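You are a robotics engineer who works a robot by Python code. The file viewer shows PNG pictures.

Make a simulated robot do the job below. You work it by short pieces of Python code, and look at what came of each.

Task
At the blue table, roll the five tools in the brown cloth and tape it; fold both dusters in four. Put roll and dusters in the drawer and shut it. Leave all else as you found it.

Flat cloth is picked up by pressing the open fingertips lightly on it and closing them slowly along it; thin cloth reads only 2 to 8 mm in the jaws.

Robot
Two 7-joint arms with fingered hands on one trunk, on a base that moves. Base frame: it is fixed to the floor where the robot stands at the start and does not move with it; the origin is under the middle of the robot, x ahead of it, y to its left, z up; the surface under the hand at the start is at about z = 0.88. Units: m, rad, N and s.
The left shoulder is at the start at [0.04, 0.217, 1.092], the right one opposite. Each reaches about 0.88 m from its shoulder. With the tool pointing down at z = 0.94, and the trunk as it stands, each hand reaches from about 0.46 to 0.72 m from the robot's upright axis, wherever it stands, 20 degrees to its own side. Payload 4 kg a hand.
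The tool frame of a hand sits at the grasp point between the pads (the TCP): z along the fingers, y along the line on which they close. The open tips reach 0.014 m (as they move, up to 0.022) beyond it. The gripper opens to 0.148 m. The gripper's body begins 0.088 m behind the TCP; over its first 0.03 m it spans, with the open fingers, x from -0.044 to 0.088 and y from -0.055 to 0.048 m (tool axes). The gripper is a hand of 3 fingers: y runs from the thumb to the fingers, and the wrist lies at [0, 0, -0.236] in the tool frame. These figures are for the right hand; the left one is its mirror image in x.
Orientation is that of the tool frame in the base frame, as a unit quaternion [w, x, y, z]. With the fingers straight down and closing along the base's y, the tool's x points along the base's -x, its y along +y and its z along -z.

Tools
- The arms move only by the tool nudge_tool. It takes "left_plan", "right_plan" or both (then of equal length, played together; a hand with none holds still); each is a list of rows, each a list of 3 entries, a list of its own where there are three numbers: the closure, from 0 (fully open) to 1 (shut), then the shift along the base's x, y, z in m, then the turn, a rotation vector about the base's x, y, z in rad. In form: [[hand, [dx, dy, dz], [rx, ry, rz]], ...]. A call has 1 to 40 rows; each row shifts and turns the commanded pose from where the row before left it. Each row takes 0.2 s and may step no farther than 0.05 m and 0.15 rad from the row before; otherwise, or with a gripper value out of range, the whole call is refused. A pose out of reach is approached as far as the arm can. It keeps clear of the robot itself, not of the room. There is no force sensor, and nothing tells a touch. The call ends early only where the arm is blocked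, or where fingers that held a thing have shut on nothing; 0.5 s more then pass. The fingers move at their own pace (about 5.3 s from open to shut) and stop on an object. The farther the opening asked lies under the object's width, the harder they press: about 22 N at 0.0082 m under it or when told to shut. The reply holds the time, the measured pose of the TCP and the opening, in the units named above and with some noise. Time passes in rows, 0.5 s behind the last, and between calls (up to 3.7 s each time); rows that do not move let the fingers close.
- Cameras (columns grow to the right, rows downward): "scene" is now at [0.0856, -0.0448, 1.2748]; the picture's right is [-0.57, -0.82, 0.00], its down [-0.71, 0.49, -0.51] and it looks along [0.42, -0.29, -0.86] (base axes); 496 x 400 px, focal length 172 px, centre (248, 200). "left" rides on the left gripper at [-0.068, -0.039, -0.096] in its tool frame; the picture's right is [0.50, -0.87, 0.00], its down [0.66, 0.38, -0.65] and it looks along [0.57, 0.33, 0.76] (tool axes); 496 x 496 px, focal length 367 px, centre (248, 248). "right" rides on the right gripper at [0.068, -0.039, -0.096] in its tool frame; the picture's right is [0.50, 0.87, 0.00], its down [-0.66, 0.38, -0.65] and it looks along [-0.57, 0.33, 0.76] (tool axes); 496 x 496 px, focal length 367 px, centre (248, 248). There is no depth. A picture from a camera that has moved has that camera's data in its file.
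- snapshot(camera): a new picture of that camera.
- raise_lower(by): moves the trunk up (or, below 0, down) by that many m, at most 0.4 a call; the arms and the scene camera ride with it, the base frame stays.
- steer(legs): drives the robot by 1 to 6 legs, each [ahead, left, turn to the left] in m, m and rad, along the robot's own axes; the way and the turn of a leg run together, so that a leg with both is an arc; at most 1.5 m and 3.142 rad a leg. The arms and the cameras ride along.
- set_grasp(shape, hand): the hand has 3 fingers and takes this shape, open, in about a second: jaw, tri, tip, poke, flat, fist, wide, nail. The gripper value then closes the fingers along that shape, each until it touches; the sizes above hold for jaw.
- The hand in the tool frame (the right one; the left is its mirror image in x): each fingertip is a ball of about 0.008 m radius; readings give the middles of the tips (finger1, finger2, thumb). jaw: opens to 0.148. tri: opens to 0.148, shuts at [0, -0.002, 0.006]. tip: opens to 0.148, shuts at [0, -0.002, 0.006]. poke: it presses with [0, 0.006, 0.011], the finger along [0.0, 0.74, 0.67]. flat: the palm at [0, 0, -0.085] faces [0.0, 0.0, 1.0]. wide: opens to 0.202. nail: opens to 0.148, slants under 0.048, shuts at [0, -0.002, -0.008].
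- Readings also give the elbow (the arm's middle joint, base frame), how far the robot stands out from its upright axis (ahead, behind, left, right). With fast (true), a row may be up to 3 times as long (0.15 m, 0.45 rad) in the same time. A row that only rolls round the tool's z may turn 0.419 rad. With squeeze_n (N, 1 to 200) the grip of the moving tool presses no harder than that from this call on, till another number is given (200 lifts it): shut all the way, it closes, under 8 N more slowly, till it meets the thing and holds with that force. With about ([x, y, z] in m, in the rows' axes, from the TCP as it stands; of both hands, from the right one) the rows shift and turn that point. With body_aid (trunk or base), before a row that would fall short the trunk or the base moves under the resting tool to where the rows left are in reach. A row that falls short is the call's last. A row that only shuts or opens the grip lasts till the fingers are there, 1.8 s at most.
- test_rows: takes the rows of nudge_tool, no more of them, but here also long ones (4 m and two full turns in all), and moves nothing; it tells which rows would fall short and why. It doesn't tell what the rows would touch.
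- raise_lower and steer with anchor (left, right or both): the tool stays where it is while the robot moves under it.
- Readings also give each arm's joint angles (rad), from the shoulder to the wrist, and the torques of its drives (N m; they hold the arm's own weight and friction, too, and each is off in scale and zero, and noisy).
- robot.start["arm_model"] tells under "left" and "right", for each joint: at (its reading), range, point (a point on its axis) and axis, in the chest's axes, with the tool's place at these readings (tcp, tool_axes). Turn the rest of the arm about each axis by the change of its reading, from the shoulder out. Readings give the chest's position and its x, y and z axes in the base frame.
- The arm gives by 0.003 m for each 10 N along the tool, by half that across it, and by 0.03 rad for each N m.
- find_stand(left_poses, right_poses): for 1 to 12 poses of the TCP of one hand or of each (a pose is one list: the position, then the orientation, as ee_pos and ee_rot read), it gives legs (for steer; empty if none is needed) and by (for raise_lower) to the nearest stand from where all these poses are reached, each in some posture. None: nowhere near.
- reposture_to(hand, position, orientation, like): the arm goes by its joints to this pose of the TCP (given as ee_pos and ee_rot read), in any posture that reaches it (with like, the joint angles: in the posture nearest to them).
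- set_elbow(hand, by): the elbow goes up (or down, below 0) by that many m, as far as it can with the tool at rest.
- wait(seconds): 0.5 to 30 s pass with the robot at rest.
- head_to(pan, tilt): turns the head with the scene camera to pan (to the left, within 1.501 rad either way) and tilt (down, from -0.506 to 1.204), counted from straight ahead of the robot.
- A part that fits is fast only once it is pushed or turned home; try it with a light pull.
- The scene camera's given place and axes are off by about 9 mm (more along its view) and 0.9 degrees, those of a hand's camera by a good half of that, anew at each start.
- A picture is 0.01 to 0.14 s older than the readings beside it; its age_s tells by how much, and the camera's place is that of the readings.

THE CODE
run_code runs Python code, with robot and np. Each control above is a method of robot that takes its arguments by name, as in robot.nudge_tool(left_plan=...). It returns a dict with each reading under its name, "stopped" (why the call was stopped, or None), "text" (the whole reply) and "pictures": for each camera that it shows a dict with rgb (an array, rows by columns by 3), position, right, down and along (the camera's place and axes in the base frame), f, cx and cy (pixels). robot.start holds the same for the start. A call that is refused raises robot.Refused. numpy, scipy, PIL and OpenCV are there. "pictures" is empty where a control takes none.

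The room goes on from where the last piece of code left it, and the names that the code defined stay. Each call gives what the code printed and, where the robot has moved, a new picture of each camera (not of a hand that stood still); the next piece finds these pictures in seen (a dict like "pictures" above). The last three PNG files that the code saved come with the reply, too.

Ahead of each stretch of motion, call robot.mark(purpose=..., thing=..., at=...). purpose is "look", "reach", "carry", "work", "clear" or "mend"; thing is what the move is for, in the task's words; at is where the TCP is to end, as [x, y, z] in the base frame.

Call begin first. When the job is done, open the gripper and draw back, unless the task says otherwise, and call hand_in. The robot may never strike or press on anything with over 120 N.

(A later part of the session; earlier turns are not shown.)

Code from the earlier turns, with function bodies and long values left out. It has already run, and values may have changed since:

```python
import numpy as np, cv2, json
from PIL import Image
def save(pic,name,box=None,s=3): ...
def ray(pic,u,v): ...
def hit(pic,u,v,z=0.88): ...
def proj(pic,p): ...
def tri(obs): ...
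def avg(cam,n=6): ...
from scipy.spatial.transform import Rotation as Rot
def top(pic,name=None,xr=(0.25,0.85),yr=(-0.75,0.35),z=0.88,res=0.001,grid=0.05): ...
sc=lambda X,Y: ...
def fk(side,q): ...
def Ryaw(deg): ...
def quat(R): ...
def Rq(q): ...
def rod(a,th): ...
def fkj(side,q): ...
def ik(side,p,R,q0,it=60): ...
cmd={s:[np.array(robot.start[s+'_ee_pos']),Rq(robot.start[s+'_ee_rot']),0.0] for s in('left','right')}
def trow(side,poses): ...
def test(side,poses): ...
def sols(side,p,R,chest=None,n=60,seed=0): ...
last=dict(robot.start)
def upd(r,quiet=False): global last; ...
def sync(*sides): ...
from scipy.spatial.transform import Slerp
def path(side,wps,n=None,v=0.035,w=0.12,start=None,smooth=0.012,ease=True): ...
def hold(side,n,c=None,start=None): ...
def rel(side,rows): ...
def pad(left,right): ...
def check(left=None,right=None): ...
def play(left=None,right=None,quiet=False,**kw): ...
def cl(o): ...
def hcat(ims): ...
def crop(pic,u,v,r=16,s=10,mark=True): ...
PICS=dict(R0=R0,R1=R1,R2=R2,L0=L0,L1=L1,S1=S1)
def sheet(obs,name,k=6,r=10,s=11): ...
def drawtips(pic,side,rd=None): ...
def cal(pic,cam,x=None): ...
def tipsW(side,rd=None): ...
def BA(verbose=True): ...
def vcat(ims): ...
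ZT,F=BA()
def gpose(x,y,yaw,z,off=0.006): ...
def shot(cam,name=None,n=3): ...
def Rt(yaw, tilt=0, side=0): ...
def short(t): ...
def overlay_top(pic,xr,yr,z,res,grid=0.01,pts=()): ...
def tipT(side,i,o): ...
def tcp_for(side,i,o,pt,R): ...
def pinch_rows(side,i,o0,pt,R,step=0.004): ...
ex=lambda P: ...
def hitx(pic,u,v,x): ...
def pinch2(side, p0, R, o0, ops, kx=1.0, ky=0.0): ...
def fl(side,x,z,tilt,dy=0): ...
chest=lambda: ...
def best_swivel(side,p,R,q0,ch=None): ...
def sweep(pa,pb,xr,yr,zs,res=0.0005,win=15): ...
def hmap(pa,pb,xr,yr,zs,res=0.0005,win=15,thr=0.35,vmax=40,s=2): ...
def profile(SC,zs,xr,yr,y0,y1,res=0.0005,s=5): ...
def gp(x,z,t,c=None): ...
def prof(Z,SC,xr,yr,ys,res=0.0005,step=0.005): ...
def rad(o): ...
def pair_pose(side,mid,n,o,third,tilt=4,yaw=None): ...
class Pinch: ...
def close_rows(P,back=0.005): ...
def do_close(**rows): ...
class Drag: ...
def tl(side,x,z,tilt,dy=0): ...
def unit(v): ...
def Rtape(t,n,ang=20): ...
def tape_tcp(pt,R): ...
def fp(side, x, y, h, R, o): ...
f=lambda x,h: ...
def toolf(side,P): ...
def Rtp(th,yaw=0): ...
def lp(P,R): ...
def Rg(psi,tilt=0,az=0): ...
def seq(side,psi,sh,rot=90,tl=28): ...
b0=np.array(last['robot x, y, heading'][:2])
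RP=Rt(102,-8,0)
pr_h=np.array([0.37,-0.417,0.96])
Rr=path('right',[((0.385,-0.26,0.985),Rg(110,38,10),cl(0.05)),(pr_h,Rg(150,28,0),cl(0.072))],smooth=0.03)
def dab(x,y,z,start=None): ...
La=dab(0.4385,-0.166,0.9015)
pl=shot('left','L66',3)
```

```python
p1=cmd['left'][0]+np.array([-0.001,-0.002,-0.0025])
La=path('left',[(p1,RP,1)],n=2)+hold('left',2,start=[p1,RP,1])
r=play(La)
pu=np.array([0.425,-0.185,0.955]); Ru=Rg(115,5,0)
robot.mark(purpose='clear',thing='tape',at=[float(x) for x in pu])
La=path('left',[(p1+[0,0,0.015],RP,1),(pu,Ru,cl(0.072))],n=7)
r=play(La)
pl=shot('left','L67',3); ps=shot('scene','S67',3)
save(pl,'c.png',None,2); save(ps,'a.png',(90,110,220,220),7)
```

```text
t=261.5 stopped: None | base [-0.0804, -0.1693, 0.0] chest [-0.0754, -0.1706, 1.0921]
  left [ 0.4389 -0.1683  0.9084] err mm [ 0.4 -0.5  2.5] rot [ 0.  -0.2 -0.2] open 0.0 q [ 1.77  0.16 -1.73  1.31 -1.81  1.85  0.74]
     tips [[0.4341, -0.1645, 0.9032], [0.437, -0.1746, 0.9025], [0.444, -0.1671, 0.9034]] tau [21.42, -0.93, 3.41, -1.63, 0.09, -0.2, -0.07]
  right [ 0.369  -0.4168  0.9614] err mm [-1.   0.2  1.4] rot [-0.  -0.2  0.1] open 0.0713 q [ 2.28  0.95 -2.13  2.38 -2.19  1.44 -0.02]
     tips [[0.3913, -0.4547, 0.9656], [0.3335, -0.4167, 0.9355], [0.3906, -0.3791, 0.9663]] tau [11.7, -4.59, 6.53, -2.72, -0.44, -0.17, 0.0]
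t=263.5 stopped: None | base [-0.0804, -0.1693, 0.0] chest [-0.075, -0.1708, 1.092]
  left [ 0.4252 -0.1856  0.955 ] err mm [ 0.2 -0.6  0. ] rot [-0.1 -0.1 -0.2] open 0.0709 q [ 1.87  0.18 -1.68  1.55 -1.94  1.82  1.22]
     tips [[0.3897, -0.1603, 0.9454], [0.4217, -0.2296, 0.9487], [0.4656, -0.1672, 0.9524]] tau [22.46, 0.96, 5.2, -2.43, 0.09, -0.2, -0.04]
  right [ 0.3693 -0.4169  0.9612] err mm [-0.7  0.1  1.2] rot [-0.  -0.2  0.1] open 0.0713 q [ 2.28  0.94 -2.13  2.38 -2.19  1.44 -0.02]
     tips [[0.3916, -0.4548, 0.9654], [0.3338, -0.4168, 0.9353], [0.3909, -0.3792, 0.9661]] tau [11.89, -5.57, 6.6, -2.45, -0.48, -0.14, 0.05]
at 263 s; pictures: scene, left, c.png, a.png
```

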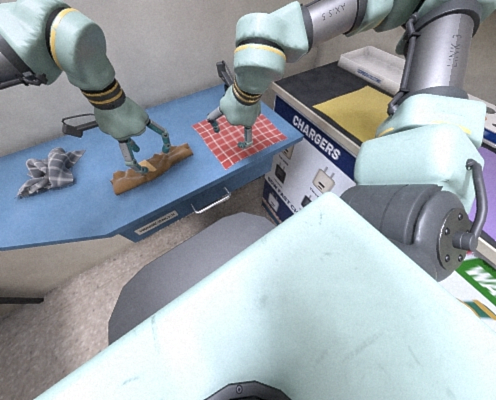

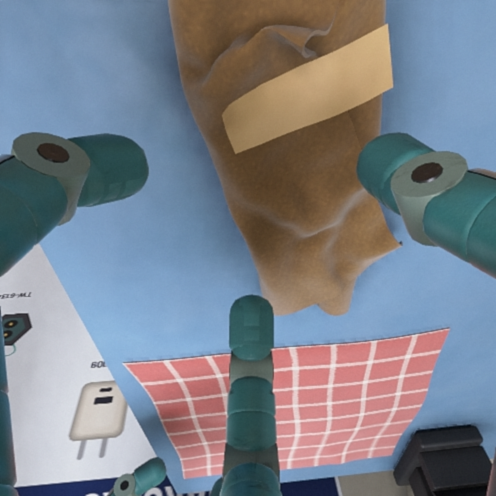

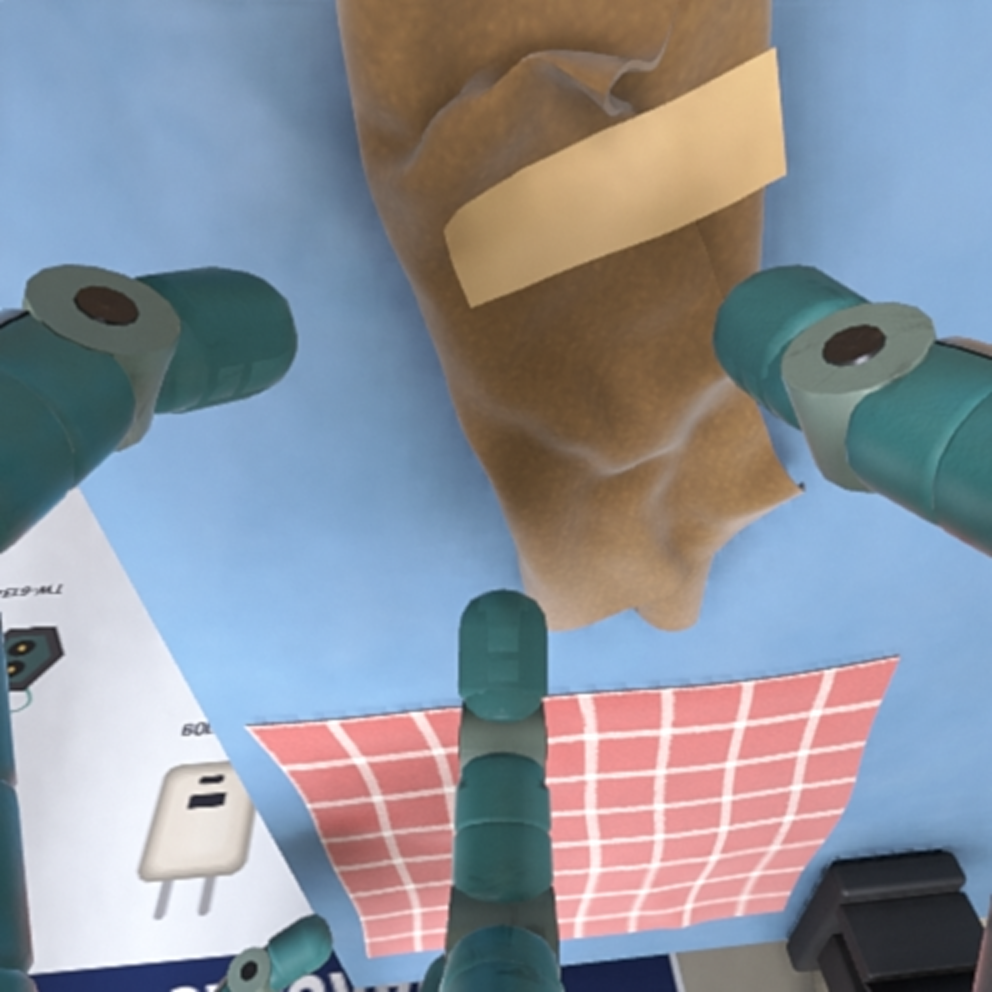

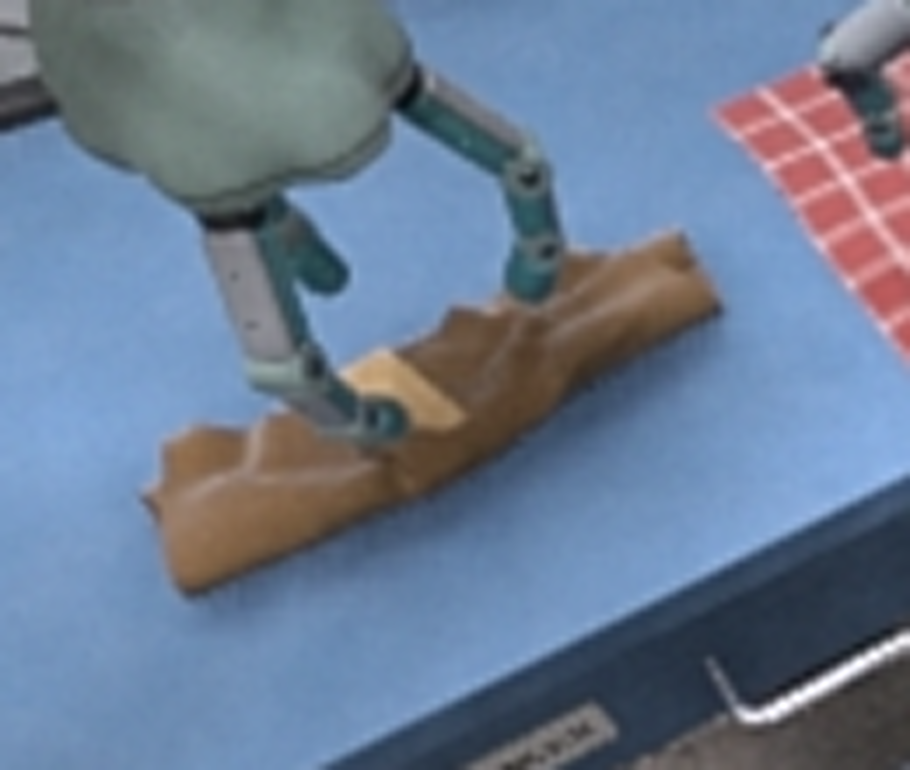

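```python
p66=cal(PICS['L66'],'left')
print(tri([(p66,393,107),(pl,388,23)]),tri([(p66,419,172),(pl,393.5,87.5)]))
pl_h=np.array([0.37,-0.213,0.965])
robot.mark(purpose='reach',thing='red duster',at=[0.33,-0.373,0.965])
r=play(path('left',[(pl_h,Rg(150,28,0),cl(0.072))]),quiet=True)
r=robot.steer(legs=[[-0.04,-0.16,0]]); upd(r); sync()
r=robot.head_to(pan=-0.25,tilt=0.85); upd(r,True)
pl=shot('left','L68',3); pr=shot('right','R68',3); ps=shot('scene','S68',3)
save(pl,'c.png',None,2); save(pr,'b.png',None,2)
ims=[top(p,None,(0.26,0.46),(-0.68,-0.30),z=ZT+0.002,res=0.0005,grid=0.02) for p in (pl,pr)]
Image.fromarray(vcat(ims)).save('a.png')
```

```text
(array([ 0.4852, -0.1402,  0.8963]), [[-1.4, -1.1], [0.8, 0.9]]) (array([ 0.4918, -0.164 ,  0.8939]), [[-0.0, -0.0], [0.0, 0.0]])
t=268.0 stopped: None | base [-0.1217, -0.3285, -0.001] chest [-0.1156, -0.3287, 1.0921]
  left [ 0.3296 -0.3724  0.9652] err mm [ -40.4 -159.4    0.2] rot [ 0.2  0.  -0.2] open 0.0709 q [ 1.9   0.12 -1.63  2.01 -2.37  1.92  2.33]
     tips [[0.2936, -0.3723, 0.9388], [0.3518, -0.4107, 0.97], [0.3521, -0.3343, 0.9703]] tau [19.62, -0.24, 4.14, -3.01, -0.41, -0.12, -0.04]
  right [ 0.3286 -0.5753  0.9614] err mm [ -41.4 -158.3    1.4] rot [-0.1 -0.   0.1] open 0.0713 q [ 2.27  0.94 -2.13  2.38 -2.19  1.44 -0.02]
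     tips [[0.3509, -0.6132, 0.9656], [0.293, -0.5752, 0.9356], [0.3502, -0.5376, 0.9662]] tau [12.24, -4.44, 6.3, -2.5, -0.51, -0.16, -0.01]
at 269 s; pictures: scene, right, left, c.png, b.png, a.png
```

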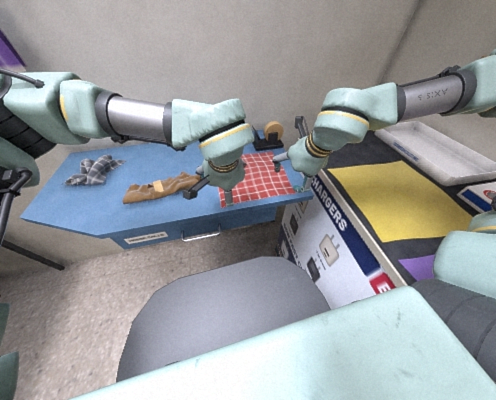

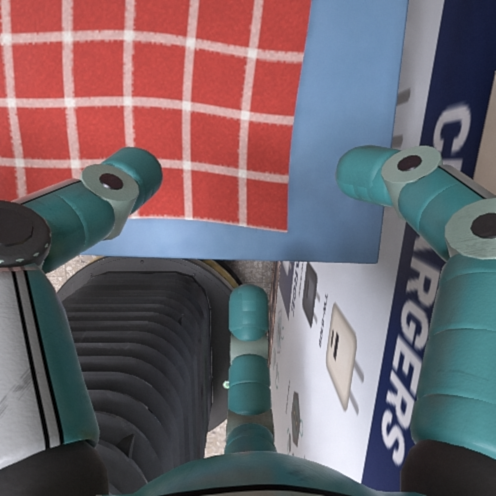

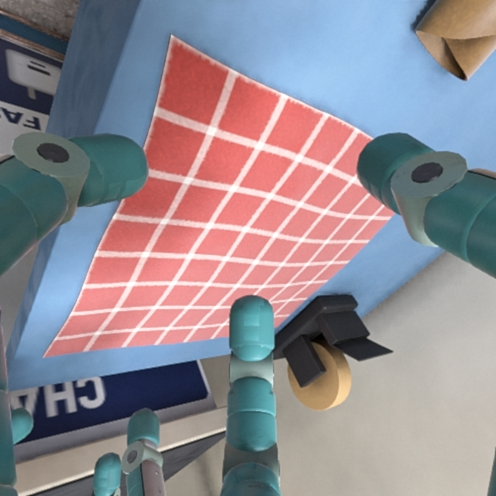

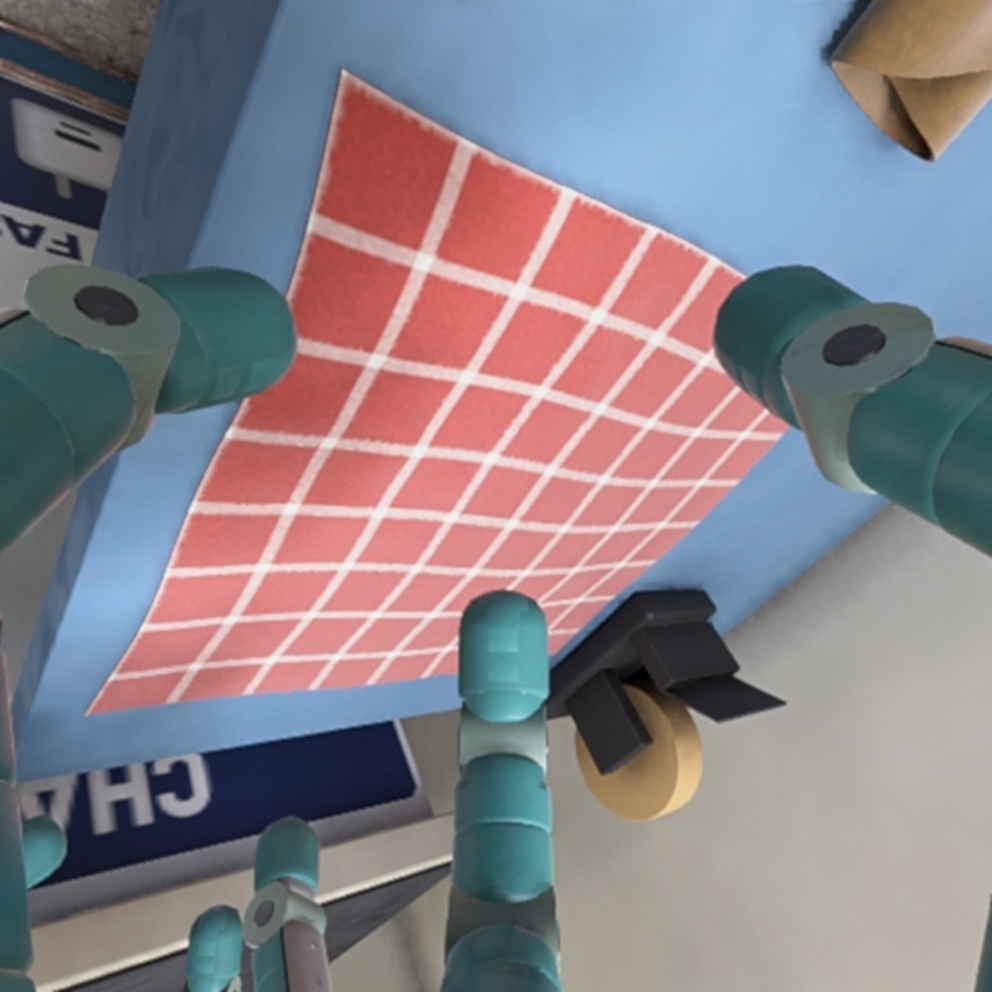

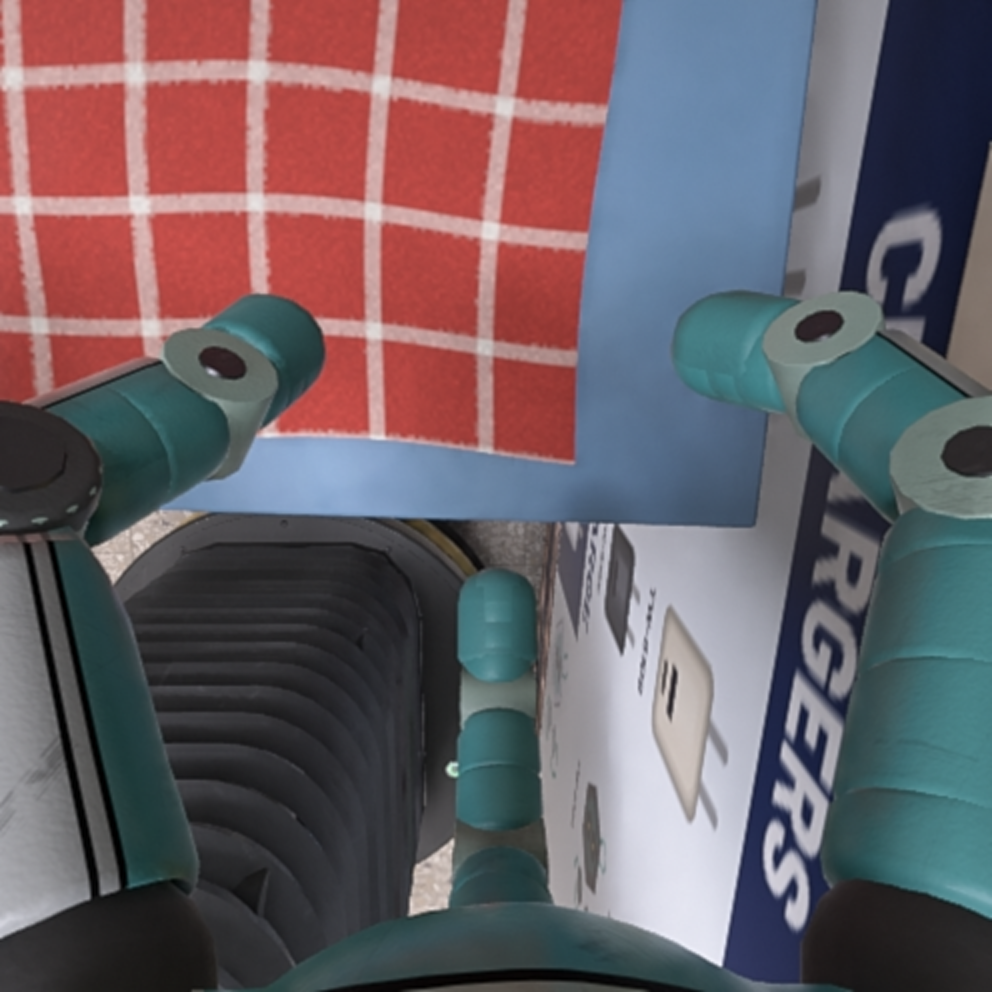

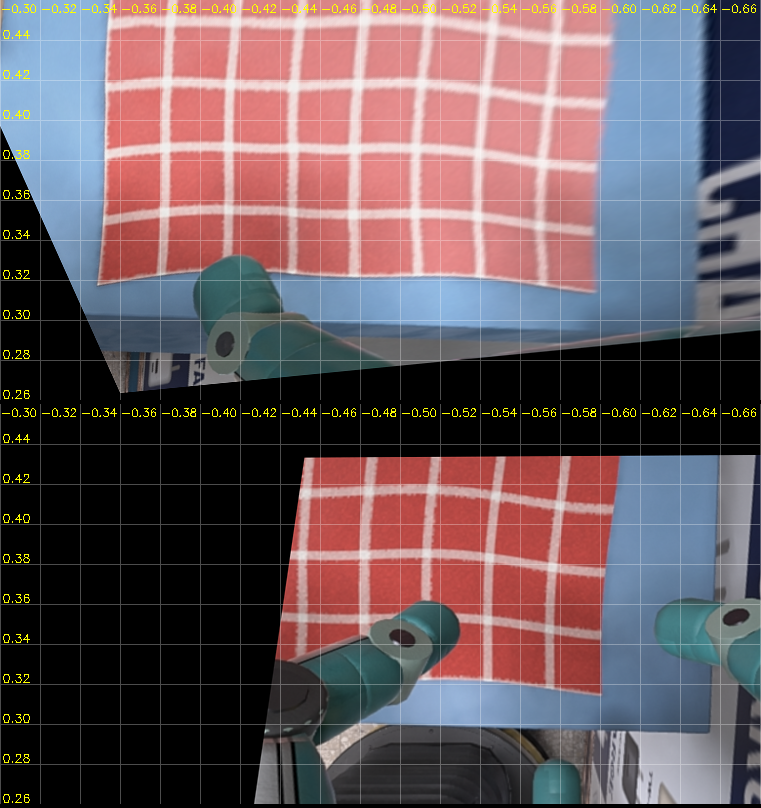

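```python
r65=cal(PICS['R65'],'right')
E=[hit(pr,165/2,511/2,ZT),hit(pr,540/2,521/2,ZT),hit(pr,755/2,527/2,ZT),hit(r65,70,308,ZT),hit(r65,330,315,ZT),hit(r65,430,318,ZT),hit(pl,275/2,0,ZT),hit(pl,192/2,266/2,ZT),hit(pl,25/2,738/2,ZT)]
print(np.round(E,4))
print('corners',hit(pl,343/2,67/2,ZT+0.002).round(4),hit(r65,140,290,ZT+0.002).round(4),hit(pr,574/2,464/2,ZT+0.002).round(4),hit(pl,87/2,714/2,ZT+0.002).round(4))
def xe(y): return 0.3030+0.024*(y+0.35)
def under_idx(side,R,n):
    return int(np.argmin([np.dot(R@tipT(side,i,0.05),n) for i in range(3)]))
class Edge:
    def __init__(s,side,psi,az,E,roll=0):
        s.side=side;s.psi=psi;s.az=az;s.E=np.array([E[0],E[1],0.]);s.n=np.array([np.cos(np.radians(az)),np.sin(np.radians(az)),0]);s.roll=roll
        s.i=under_idx(side,Rg(psi,20,az),s.n)
    def R(s,tilt,roll=0): return Rot.from_rotvec(s.n*np.radians(roll)).as_matrix()@Rg(s.psi,tilt,s.az)
    def pt(s,d,z): return s.E+s.n*d+[0,0,z]
    def M(s,d,z,o,tilt,roll=0):
        R=s.R(tilt,roll); t=tipT(s.side,s.i,o); m=np.array([-t[0]/2,-t[1]/2,0.006]); return (s.pt(d,z)-R@m,R,cl(o))
    def U(s,d,z,o,tilt):
        R=s.R(tilt); return (s.pt(d,z)-R@tipT(s.side,s.i,o),R,cl(o))
    def tips(s,row):
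        o=0.148*(1-row[2]); T=np.array([row[0]+row[1]@tipT(s.side,i,o) for i in range(3)]); return np.c_[(T-s.E)@s.n,T[:,2]].round(4)
EL=Edge('left',150,1.4*0,(xe(-0.372),-0.372)); ER=Edge('right',150,0,(xe(-0.578),-0.578))
def drag_rows(e,roll,d0=0.056,dd=0.044,o=0.09,tl=24,z=0.8872):
    dz=0.866*rad(o)*np.sin(np.radians(abs(roll)))
    a=e.M(d0,z+dz+0.02,o,tl,roll); b=e.M(d0,z+dz,o,tl,roll); c=e.M(d0-dd,z+dz,o,tl,roll)
    rows=path(e.side,[a,b],n=7,smooth=0.004); rows+=path(e.side,[c],n=6,start=rows[-1]); return rows
La=drag_rows(EL,2); Ra=drag_rows(ER,-2)
print(EL.tips(La[6]),ER.tips(Ra[6]),check(La,Ra))
```

```text
[[ 0.2999 -0.4798  0.8794]
 [ 0.2969 -0.5909  0.8794]
 [ 0.2951 -0.6553  0.8794]
 [ 0.3074 -0.3102  0.8794]
 [ 0.303  -0.4697  0.8794]
 [ 0.3011 -0.532   0.8794]
 [ 0.3027 -0.3431  0.8794]
 [ 0.3028 -0.3991  0.8794]
 [ 0.2964 -0.6128  0.8794]]
corners [ 0.3174 -0.348   0.8814] [ 0.3198 -0.3542  0.8814] [ 0.3146 -0.6003  0.8814] [ 0.3143 -0.5964  0.8814]
[[-0.0166  0.8565]
 [ 0.056   0.8872]
 [ 0.056   0.8904]] [[ 0.056   0.8904]
 [-0.0166  0.8565]
 [ 0.056   0.8872]] every row is in reach
left fingertips at the last pose, as now bent (base frame): [[0.25, -0.372, 0.861], [0.31, -0.411, 0.886], [0.31, -0.335, 0.889]]
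right fingertips at the last pose, as now bent (base frame): [[0.306, -0.617, 0.888], [0.246, -0.58, 0.86], [0.305, -0.541, 0.885]]
at 269 s; pictures: scene
```

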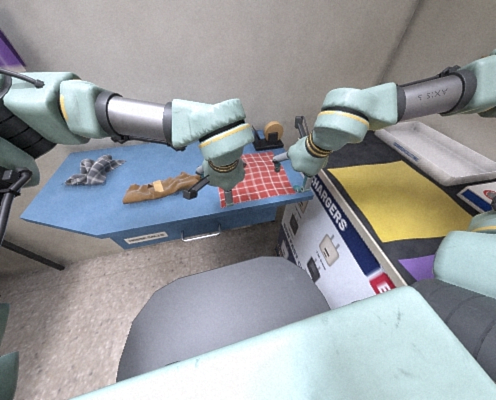

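```python
robot.mark(purpose='reach',thing='red duster',at=[float(x) for x in Ra[-1][0]])
r=play(La[:7],Ra[:7])
r=play(La[7:],Ra[7:])
pl=shot('left','L69',3); pr=shot('right','R69',3)
save(pl,'c.png',None,2); save(pr,'b.png',None,2)
```

```text
t=271.0 stopped: None | base [-0.1217, -0.3285, -0.001] chest [-0.1163, -0.3293, 1.0921]
  left [ 0.3311 -0.3731  0.885 ] err mm [-0.7 -1.3  1.5] rot [-0.3 -0.1 -0.1] open 0.0904 q [ 1.75  0.09 -1.73  1.98 -2.45  1.86  2.36]
     tips [[0.2849, -0.3724, 0.8575], [0.3579, -0.4188, 0.8892], [0.3579, -0.3272, 0.8922]] tau [18.56, 0.54, 3.44, -1.74, -0.13, 0.01, -0.05]
  right [ 0.3264 -0.5791  0.8845] err mm [-0.5 -0.9  1. ] rot [ 0.1 -0.3  0.1] open 0.0893 q [ 2.08  0.91 -2.19  2.37 -2.35  1.4   0.06]
     tips [[0.3534, -0.6241, 0.8912], [0.2807, -0.5809, 0.8575], [0.3529, -0.5328, 0.8886]] tau [11.91, -3.37, 5.86, -1.0, -0.16, -0.13, 0.01]
t=272.6 stopped: None | base [-0.1217, -0.3285, -0.001] chest [-0.1161, -0.3294, 1.0918]
  left [ 0.2881 -0.3727  0.8843] err mm [ 0.3 -0.9  0.8] rot [-0.4 -0.4  0.1] open 0.0911 q [ 1.76  0.06 -1.72  2.11 -2.48  1.93  2.49]
     tips [[0.242, -0.3722, 0.8566], [0.3159, -0.4196, 0.8887], [0.3147, -0.3267, 0.8915]] tau [17.89, -0.61, 3.42, -1.23, 0.74, 0.06, -0.14]
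  right [ 0.2845 -0.579   0.8841] err mm [ 1.6 -0.8  0.6] rot [ 0.  -0.2 -0.1] open 0.0882 q [ 2.12  0.94 -2.22  2.52 -2.41  1.46  0.15]
     tips [[0.3114, -0.6241, 0.8909], [0.2388, -0.5807, 0.8571], [0.311, -0.5329, 0.8895]] tau [11.72, -4.42, 5.47, -0.29, 0.08, 0.05, -0.04]
at 273 s; pictures: scene, right, left, c.png, b.png
```

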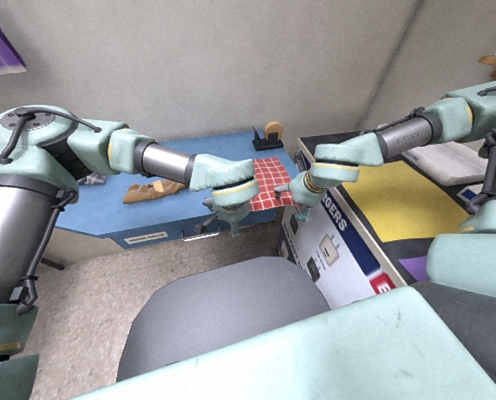

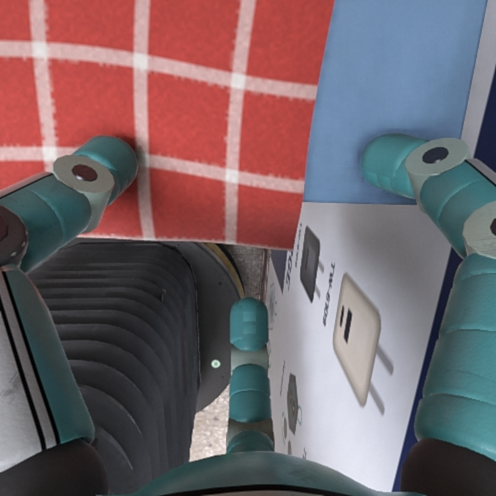

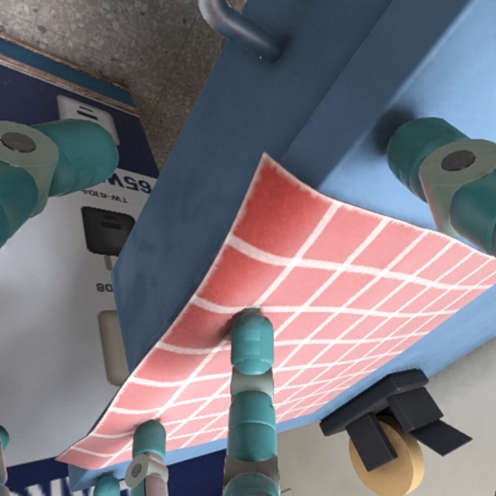

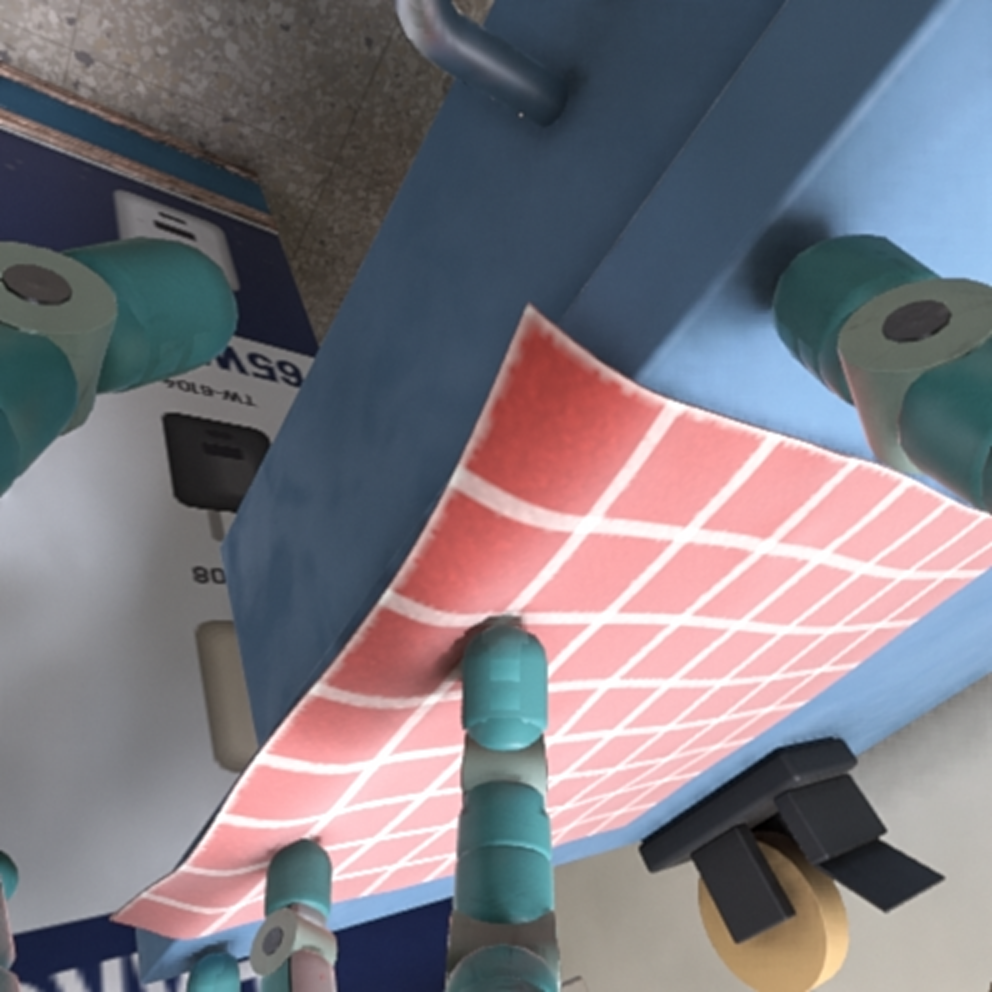

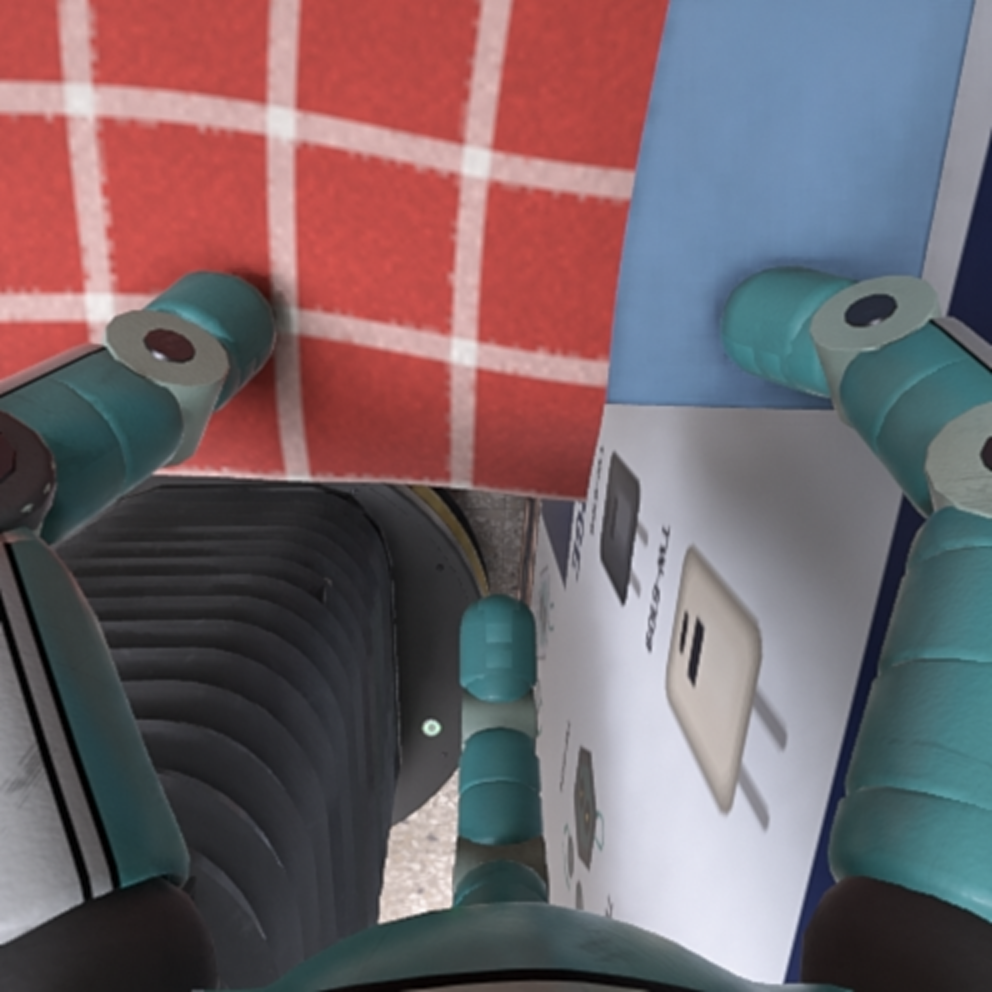

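```python
print('NR',tri([(pr,587/2,497/2),(pl,110/2,918/2)]))
def hity(pic,u,v,y):
    o,d=ray(pic,u,v); return o+d*(y-o[1])/d[1]
print('side edge on table',hit(pl,675/2,402/2,ZT+0.002).round(4),hit(pl,775/2,433/2,ZT+0.002).round(4),hit(pl,590/2,528/2,ZT+0.002).round(4),hit(pl,688/2,538/2,ZT+0.002).round(4))
for y in (-0.346,-0.348,-0.350): print('NL',hity(pl,529/2,304/2,y).round(4))
print('next line',hity(pl,458/2,478/2,-0.381).round(4), 'handle foot',hity(pl,545/2,95/2,-0.33).round(3))
print('right side',hit(pr,608/2,375/2,ZT+0.002).round(4),hit(pr,632/2,185/2,ZT+0.002).round(4))
```

```text
NR (array([ 0.274 , -0.5992,  0.8684]), [[0.0, 0.0], [0.0, -0.0]])
side edge on table [ 0.3143 -0.3526  0.8814] [ 0.3463 -0.3538  0.8814] [ 0.3193 -0.3848  0.8814] [ 0.3507 -0.3854  0.8814]
NL [ 0.2797 -0.346   0.8766]
NL [ 0.2834 -0.348   0.8721]
NL [ 0.287  -0.35    0.8677]
next line [ 0.2877 -0.381   0.8757] handle foot [ 0.302 -0.33   0.82 ]
right side [ 0.3006 -0.5998  0.8814] [ 0.332  -0.6023  0.8814]
at 273 s; pictures: none, as the robot has not moved
```

```python
def scoop_rows(e,zu=0.892,first=True):
    ks=[(-0.058,0.860,0.09,24),(-0.046,0.857,0.088,27),(-0.034,0.855,0.085,29.5),(-0.022,0.8555,0.080,30.5),(-0.014,0.857,0.075,31)] if first else []
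    rows=[e.U(*k) for k in ks]
    os=np.arange(0.070,0.013,-0.005)
    for j,o in enumerate(os):
        f_=(j+1)/len(os); tl=31-9*f_; s_=1.5*rad(o); z=zu+0.003*f_**2
        rows.append(e.U(-0.014+0.003*f_,z-s_*np.sin(np.radians(tl)),o,tl))
    p,R,_=e.U(-0.0105,zu+0.0035-0.014*np.sin(np.radians(22)),0.003,22)
    rows+= [(p,R,1)]*4
    return rows
La=scoop_rows(EL); Ra=scoop_rows(ER)
for r_ in Ra[::2]: print(ER.tips(r_).tolist())
t=check(La,Ra); print(t)
```

```text
[[0.0146, 0.8923], [-0.058, 0.86], [0.0146, 0.8923]]
[[0.0319, 0.8923], [-0.034, 0.855], [0.0319, 0.8923]]
[[0.0445, 0.8922], [-0.014, 0.857], [0.0445, 0.8922]]
[[0.0394, 0.8921], [-0.0135, 0.8622], [0.0394, 0.8921]]
[[0.034, 0.8923], [-0.013, 0.8673], [0.034, 0.8923]]
[[0.0284, 0.8927], [-0.0125, 0.8723], [0.0284, 0.8927]]
[[0.0227, 0.8933], [-0.012, 0.8772], [0.0227, 0.8933]]
[[0.0167, 0.8941], [-0.0115, 0.8818], [0.0167, 0.8941]]
[[0.0106, 0.895], [-0.011, 0.8863], [0.0106, 0.895]]
[[0.002, 0.8953], [-0.0091, 0.8908], [0.002, 0.8953]]
[[0.002, 0.8953], [-0.0091, 0.8908], [0.002, 0.8953]]
every row is in reach
left fingertips at the last pose, as now bent (base frame): [[0.251, -0.373, 0.874], [0.326, -0.42, 0.904], [0.325, -0.327, 0.904]]
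right fingertips at the last pose, as now bent (base frame): [[0.321, -0.624, 0.903], [0.247, -0.579, 0.874], [0.32, -0.534, 0.904]]
at 273 s; pictures: scene
```

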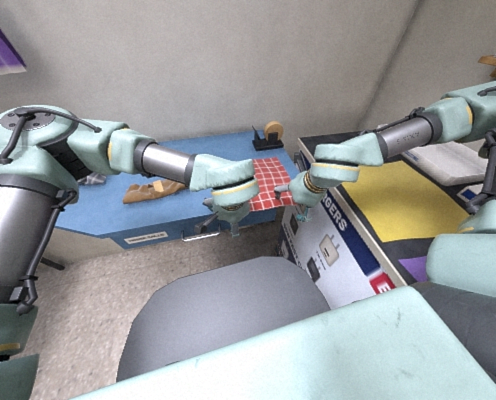

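```python
robot.mark(purpose='reach',thing='red duster',at=[float(x) for x in Ra[-1][0]])
r=play(La[:12],Ra[:12],squeeze_n=15)
pl=shot('left','L70',2); pr=shot('right','R70',2)
Image.fromarray(hcat([cv2.resize(p['rgb'],None,fx=1.7,fy=1.7) for p in (pl,pr)])).save('a.png')
```

```text
t=275.5 stopped: None | base [-0.1217, -0.3285, -0.001] chest [-0.1158, -0.3294, 1.0914]
  left [ 0.3124 -0.3727  0.8922] err mm [-0.4 -0.7 -0.1] rot [-0.2  0.1  0. ] open 0.0378 q [ 1.76  0.1  -1.71  2.08 -2.48  1.89  2.44]
     tips [[0.2955, -0.372, 0.8792], [0.3235, -0.3903, 0.8931], [0.325, -0.3522, 0.8938]] tau [20.1, 0.91, 4.96, -1.9, -0.33, 0.05, -0.05]
  right [ 0.3076 -0.5782  0.8922] err mm [-0.3 -0.2 -0.1] rot [ 0.1 -0.3 -0.1] open 0.04 q [ 2.13  0.96 -2.21  2.46 -2.39  1.4   0.13]
     tips [[0.3204, -0.5996, 0.893], [0.2878, -0.5777, 0.8771], [0.322, -0.5553, 0.893]] tau [12.34, -4.55, 6.64, -0.39, -0.58, -0.03, 0.08]
at 276 s; pictures: scene, right, left, a.png
```

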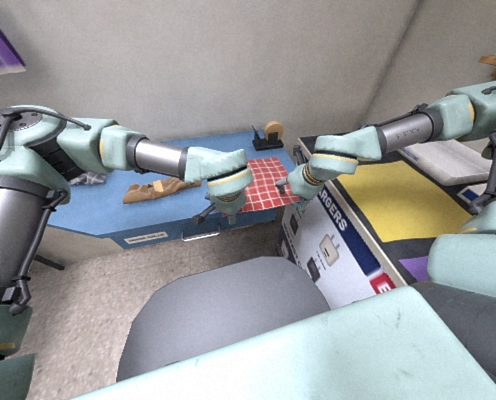

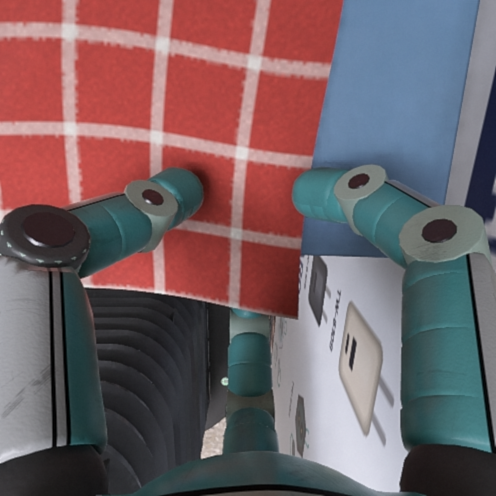

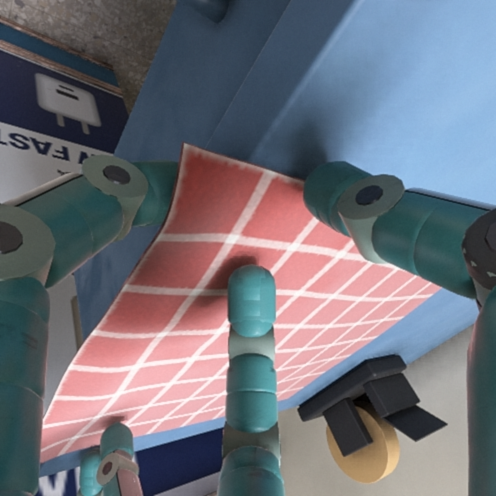

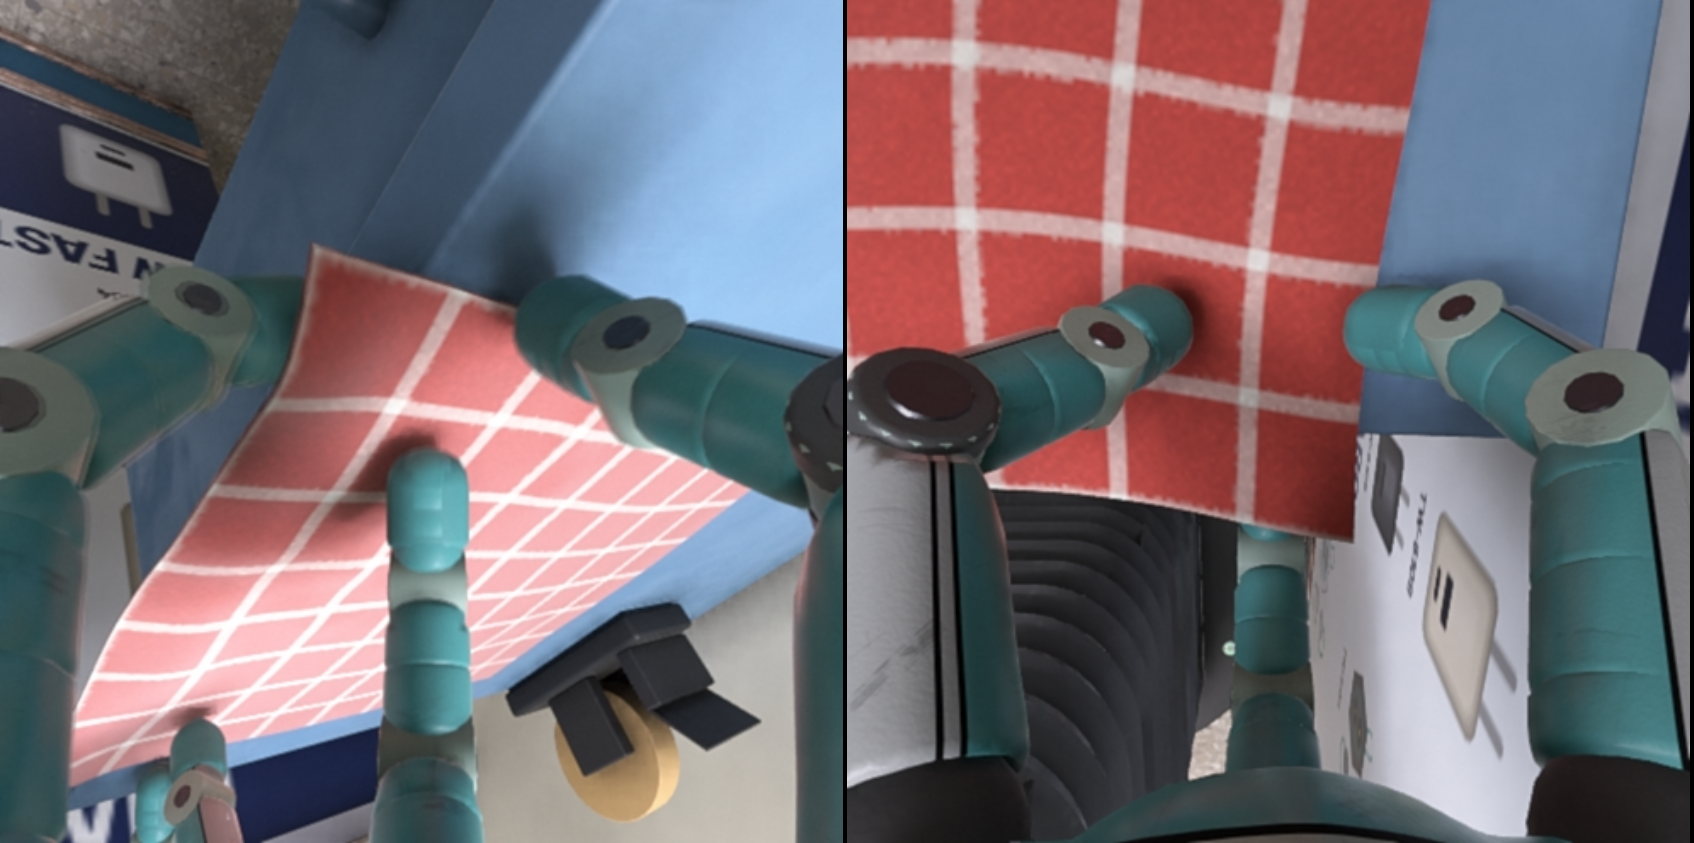

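```python
r=play(La[12:],Ra[12:])
pl=shot('left','L71',2); pr=shot('right','R71',2)
Image.fromarray(hcat([cv2.resize(p['rgb'],None,fx=1.7,fy=1.7) for p in (pl,pr)])).save('a.png')
```

```text
t=278.2 stopped: None | base [-0.1217, -0.3285, -0.001] chest [-0.1158, -0.3294, 1.0914]
  left [ 0.2983 -0.3725  0.8994] err mm [-0.2 -0.5  0. ] rot [-0.2  0.1  0.1] open 0.0 q [ 1.76  0.1  -1.66  2.08 -2.41  1.91  2.42]
     tips [[0.2918, -0.3732, 0.8877], [0.3044, -0.3781, 0.8933], [0.3033, -0.3671, 0.8939]] tau [19.49, 0.66, 4.47, -2.69, -0.29, -0.02, -0.09]
  right [ 0.2932 -0.5783  0.8991] err mm [-0.4 -0.3 -0.3] rot [0.1 0.  0. ] open 0.0 q [ 2.16  0.96 -2.19  2.46 -2.27  1.42  0.06]
     tips [[0.2989, -0.5825, 0.893], [0.2854, -0.5798, 0.8873], [0.2995, -0.5707, 0.894]] tau [11.95, -4.53, 6.11, -1.32, -0.32, -0.04, 0.02]
at 278 s; pictures: scene, right, left, a.png
```

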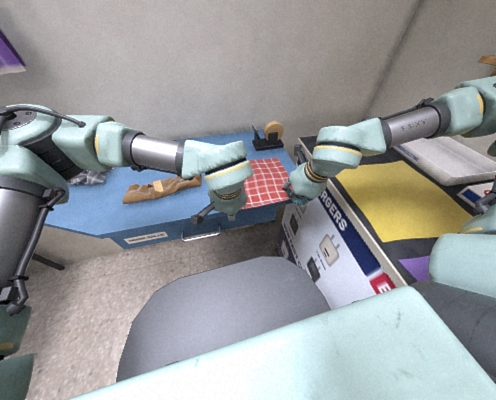

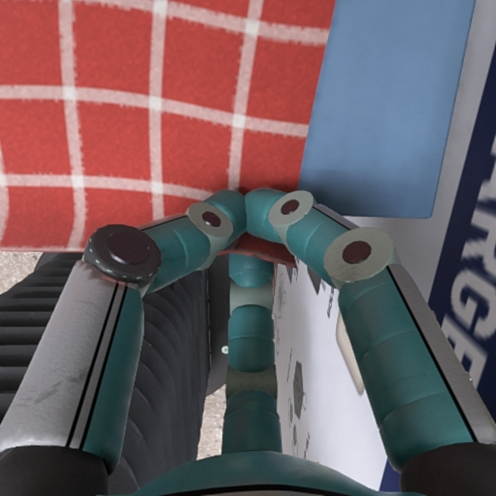

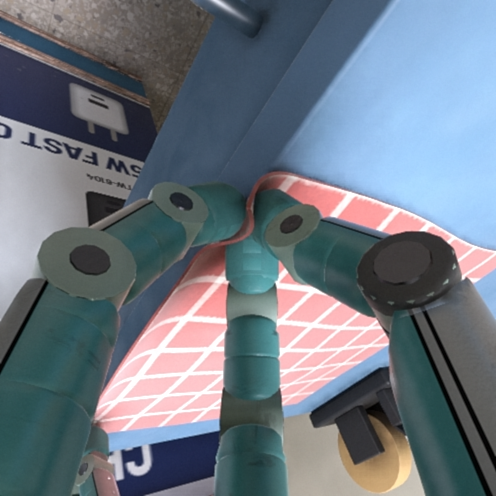

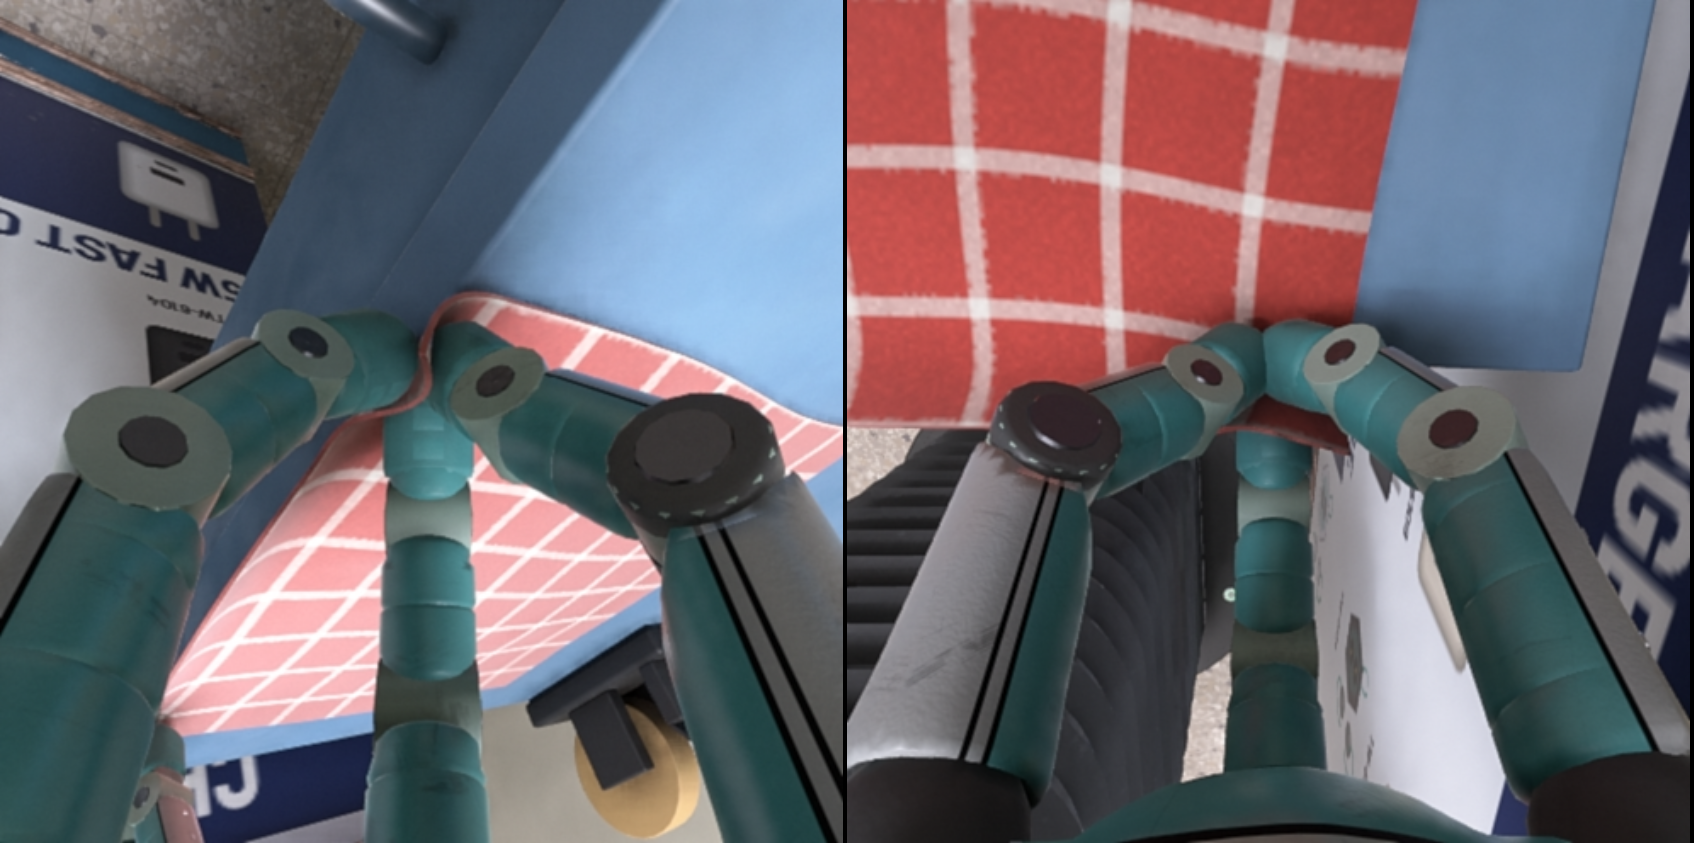

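```python
def pinch_pt(side): return cmd[side][0]+cmd[side][1]@np.array([0,0,0.007])
def tcp_of(P,R): return np.array(P)-R@np.array([0,0,0.007])
from scipy.interpolate import PchipInterpolator
def ease_u(n,k=0.2):
    t=np.arange(1,n+1)/n
    return np.clip(np.where(t<k,t*t/(2*k),np.where(t>1-k,(1-k)-(1-t)**2/(2*k),t-k/2))/(1-k),0,1)
def pair_rows(keys,n,c=1):
    """keys: (u, centre xyz, phi deg (heading of the right->left line minus 90), sep, RL, RR); starts from the present pinches"""
    a,b=pinch_pt('left'),pinch_pt('right'); d=a-b
    K=[(0,(a+b)/2,np.degrees(np.arctan2(d[1],d[0]))-90,np.hypot(d[0],d[1]),cmd['left'][1],cmd['right'][1])]+list(keys)
    us=[k[0] for k in K]; V=np.array([np.r_[k[1],k[2],k[3]] for k in K]); F=PchipInterpolator(us,V)
    sl=Slerp(us,Rot.from_matrix([k[4] for k in K])); sr=Slerp(us,Rot.from_matrix([k[5] for k in K]))
    L=[];R_=[]
    for u in ease_u(n):
        v=F(u); h=np.array([-np.sin(np.radians(v[3])),np.cos(np.radians(v[3])),0])*v[4]/2+np.array([0,0,d[2]/2*(1-u)])
        Rl=sl([u])[0].as_matrix(); Rr_=sr([u])[0].as_matrix()
        L.append((tcp_of(v[:3]+h,Rl),Rl,c)); R_.append((tcp_of(v[:3]-h,Rr_),Rr_,c))
    return L,R_
def maxstep(side,rows):
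    P=np.array([cmd[side][0]]+[r_[0] for r_ in rows]); Q=Rot.from_matrix([cmd[side][1]]+[r_[1] for r_ in rows])
    return np.linalg.norm(np.diff(P,axis=0),axis=1).max().round(3),(Q[1:]*Q[:-1].inv()).magnitude().max().round(3)
print(pinch_pt('left'),pinch_pt('right'))
SEP=0.203
keys=[(0.22,(0.355,-0.475,1.0),-1.4,SEP,Rg(150,18,0),Rg(150,15,0)),
      (0.45,(0.395,-0.455,1.10),-18,SEP,Rg(133,14,-15),Rg(133,10,-15)),
      (0.72,(0.40,-0.40,1.135),-58,SEP,Rg(93,12,-30),Rg(93,6,-60)),
      (1.0,(0.40,-0.345,1.135),-88.6,SEP,Rg(61.4,12,-35),Rg(61.4,5,-90))]
La,Ra=pair_rows(keys,26)
print(maxstep('left',La),maxstep('right',Ra)); print(check(La,Ra))
sv={s:list(cmd[s]) for s in cmd}
cmd['left']=list(La[-1]);cmd['right']=list(Ra[-1])
Lb,Rb=pair_rows([(0.55,(0.402,-0.50,0.985),-88.6,SEP,Rg(61.4,18,-35),Rg(61.4,5,-90)),(1,(0.40,-0.387,0.897),-88.6,SEP,Rg(61.4,10,-35),Rg(61.4,8,-90))],12)
cmd.update(sv); print(check(La+Lb,Ra+Rb))
```

```text
[ 0.3012 -0.372   0.8929] [ 0.2962 -0.578   0.8929]
(np.float64(0.029), np.float64(0.124)) (np.float64(0.026), np.float64(0.125))
every row is in reach
left fingertips at the last pose, as now bent (base frame): [[0.502, -0.333, 1.133], [0.497, -0.346, 1.134], [0.507, -0.346, 1.137]]
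right fingertips at the last pose, as now bent (base frame): [[0.295, -0.352, 1.134], [0.298, -0.338, 1.133], [0.306, -0.352, 1.135]]
every row is in reach
left fingertips at the last pose, as now bent (base frame): [[0.501, -0.375, 0.896], [0.496, -0.389, 0.896], [0.506, -0.388, 0.899]]
right fingertips at the last pose, as now bent (base frame): [[0.295, -0.394, 0.896], [0.298, -0.379, 0.894], [0.306, -0.394, 0.897]]
at 278 s; pictures: scene
```

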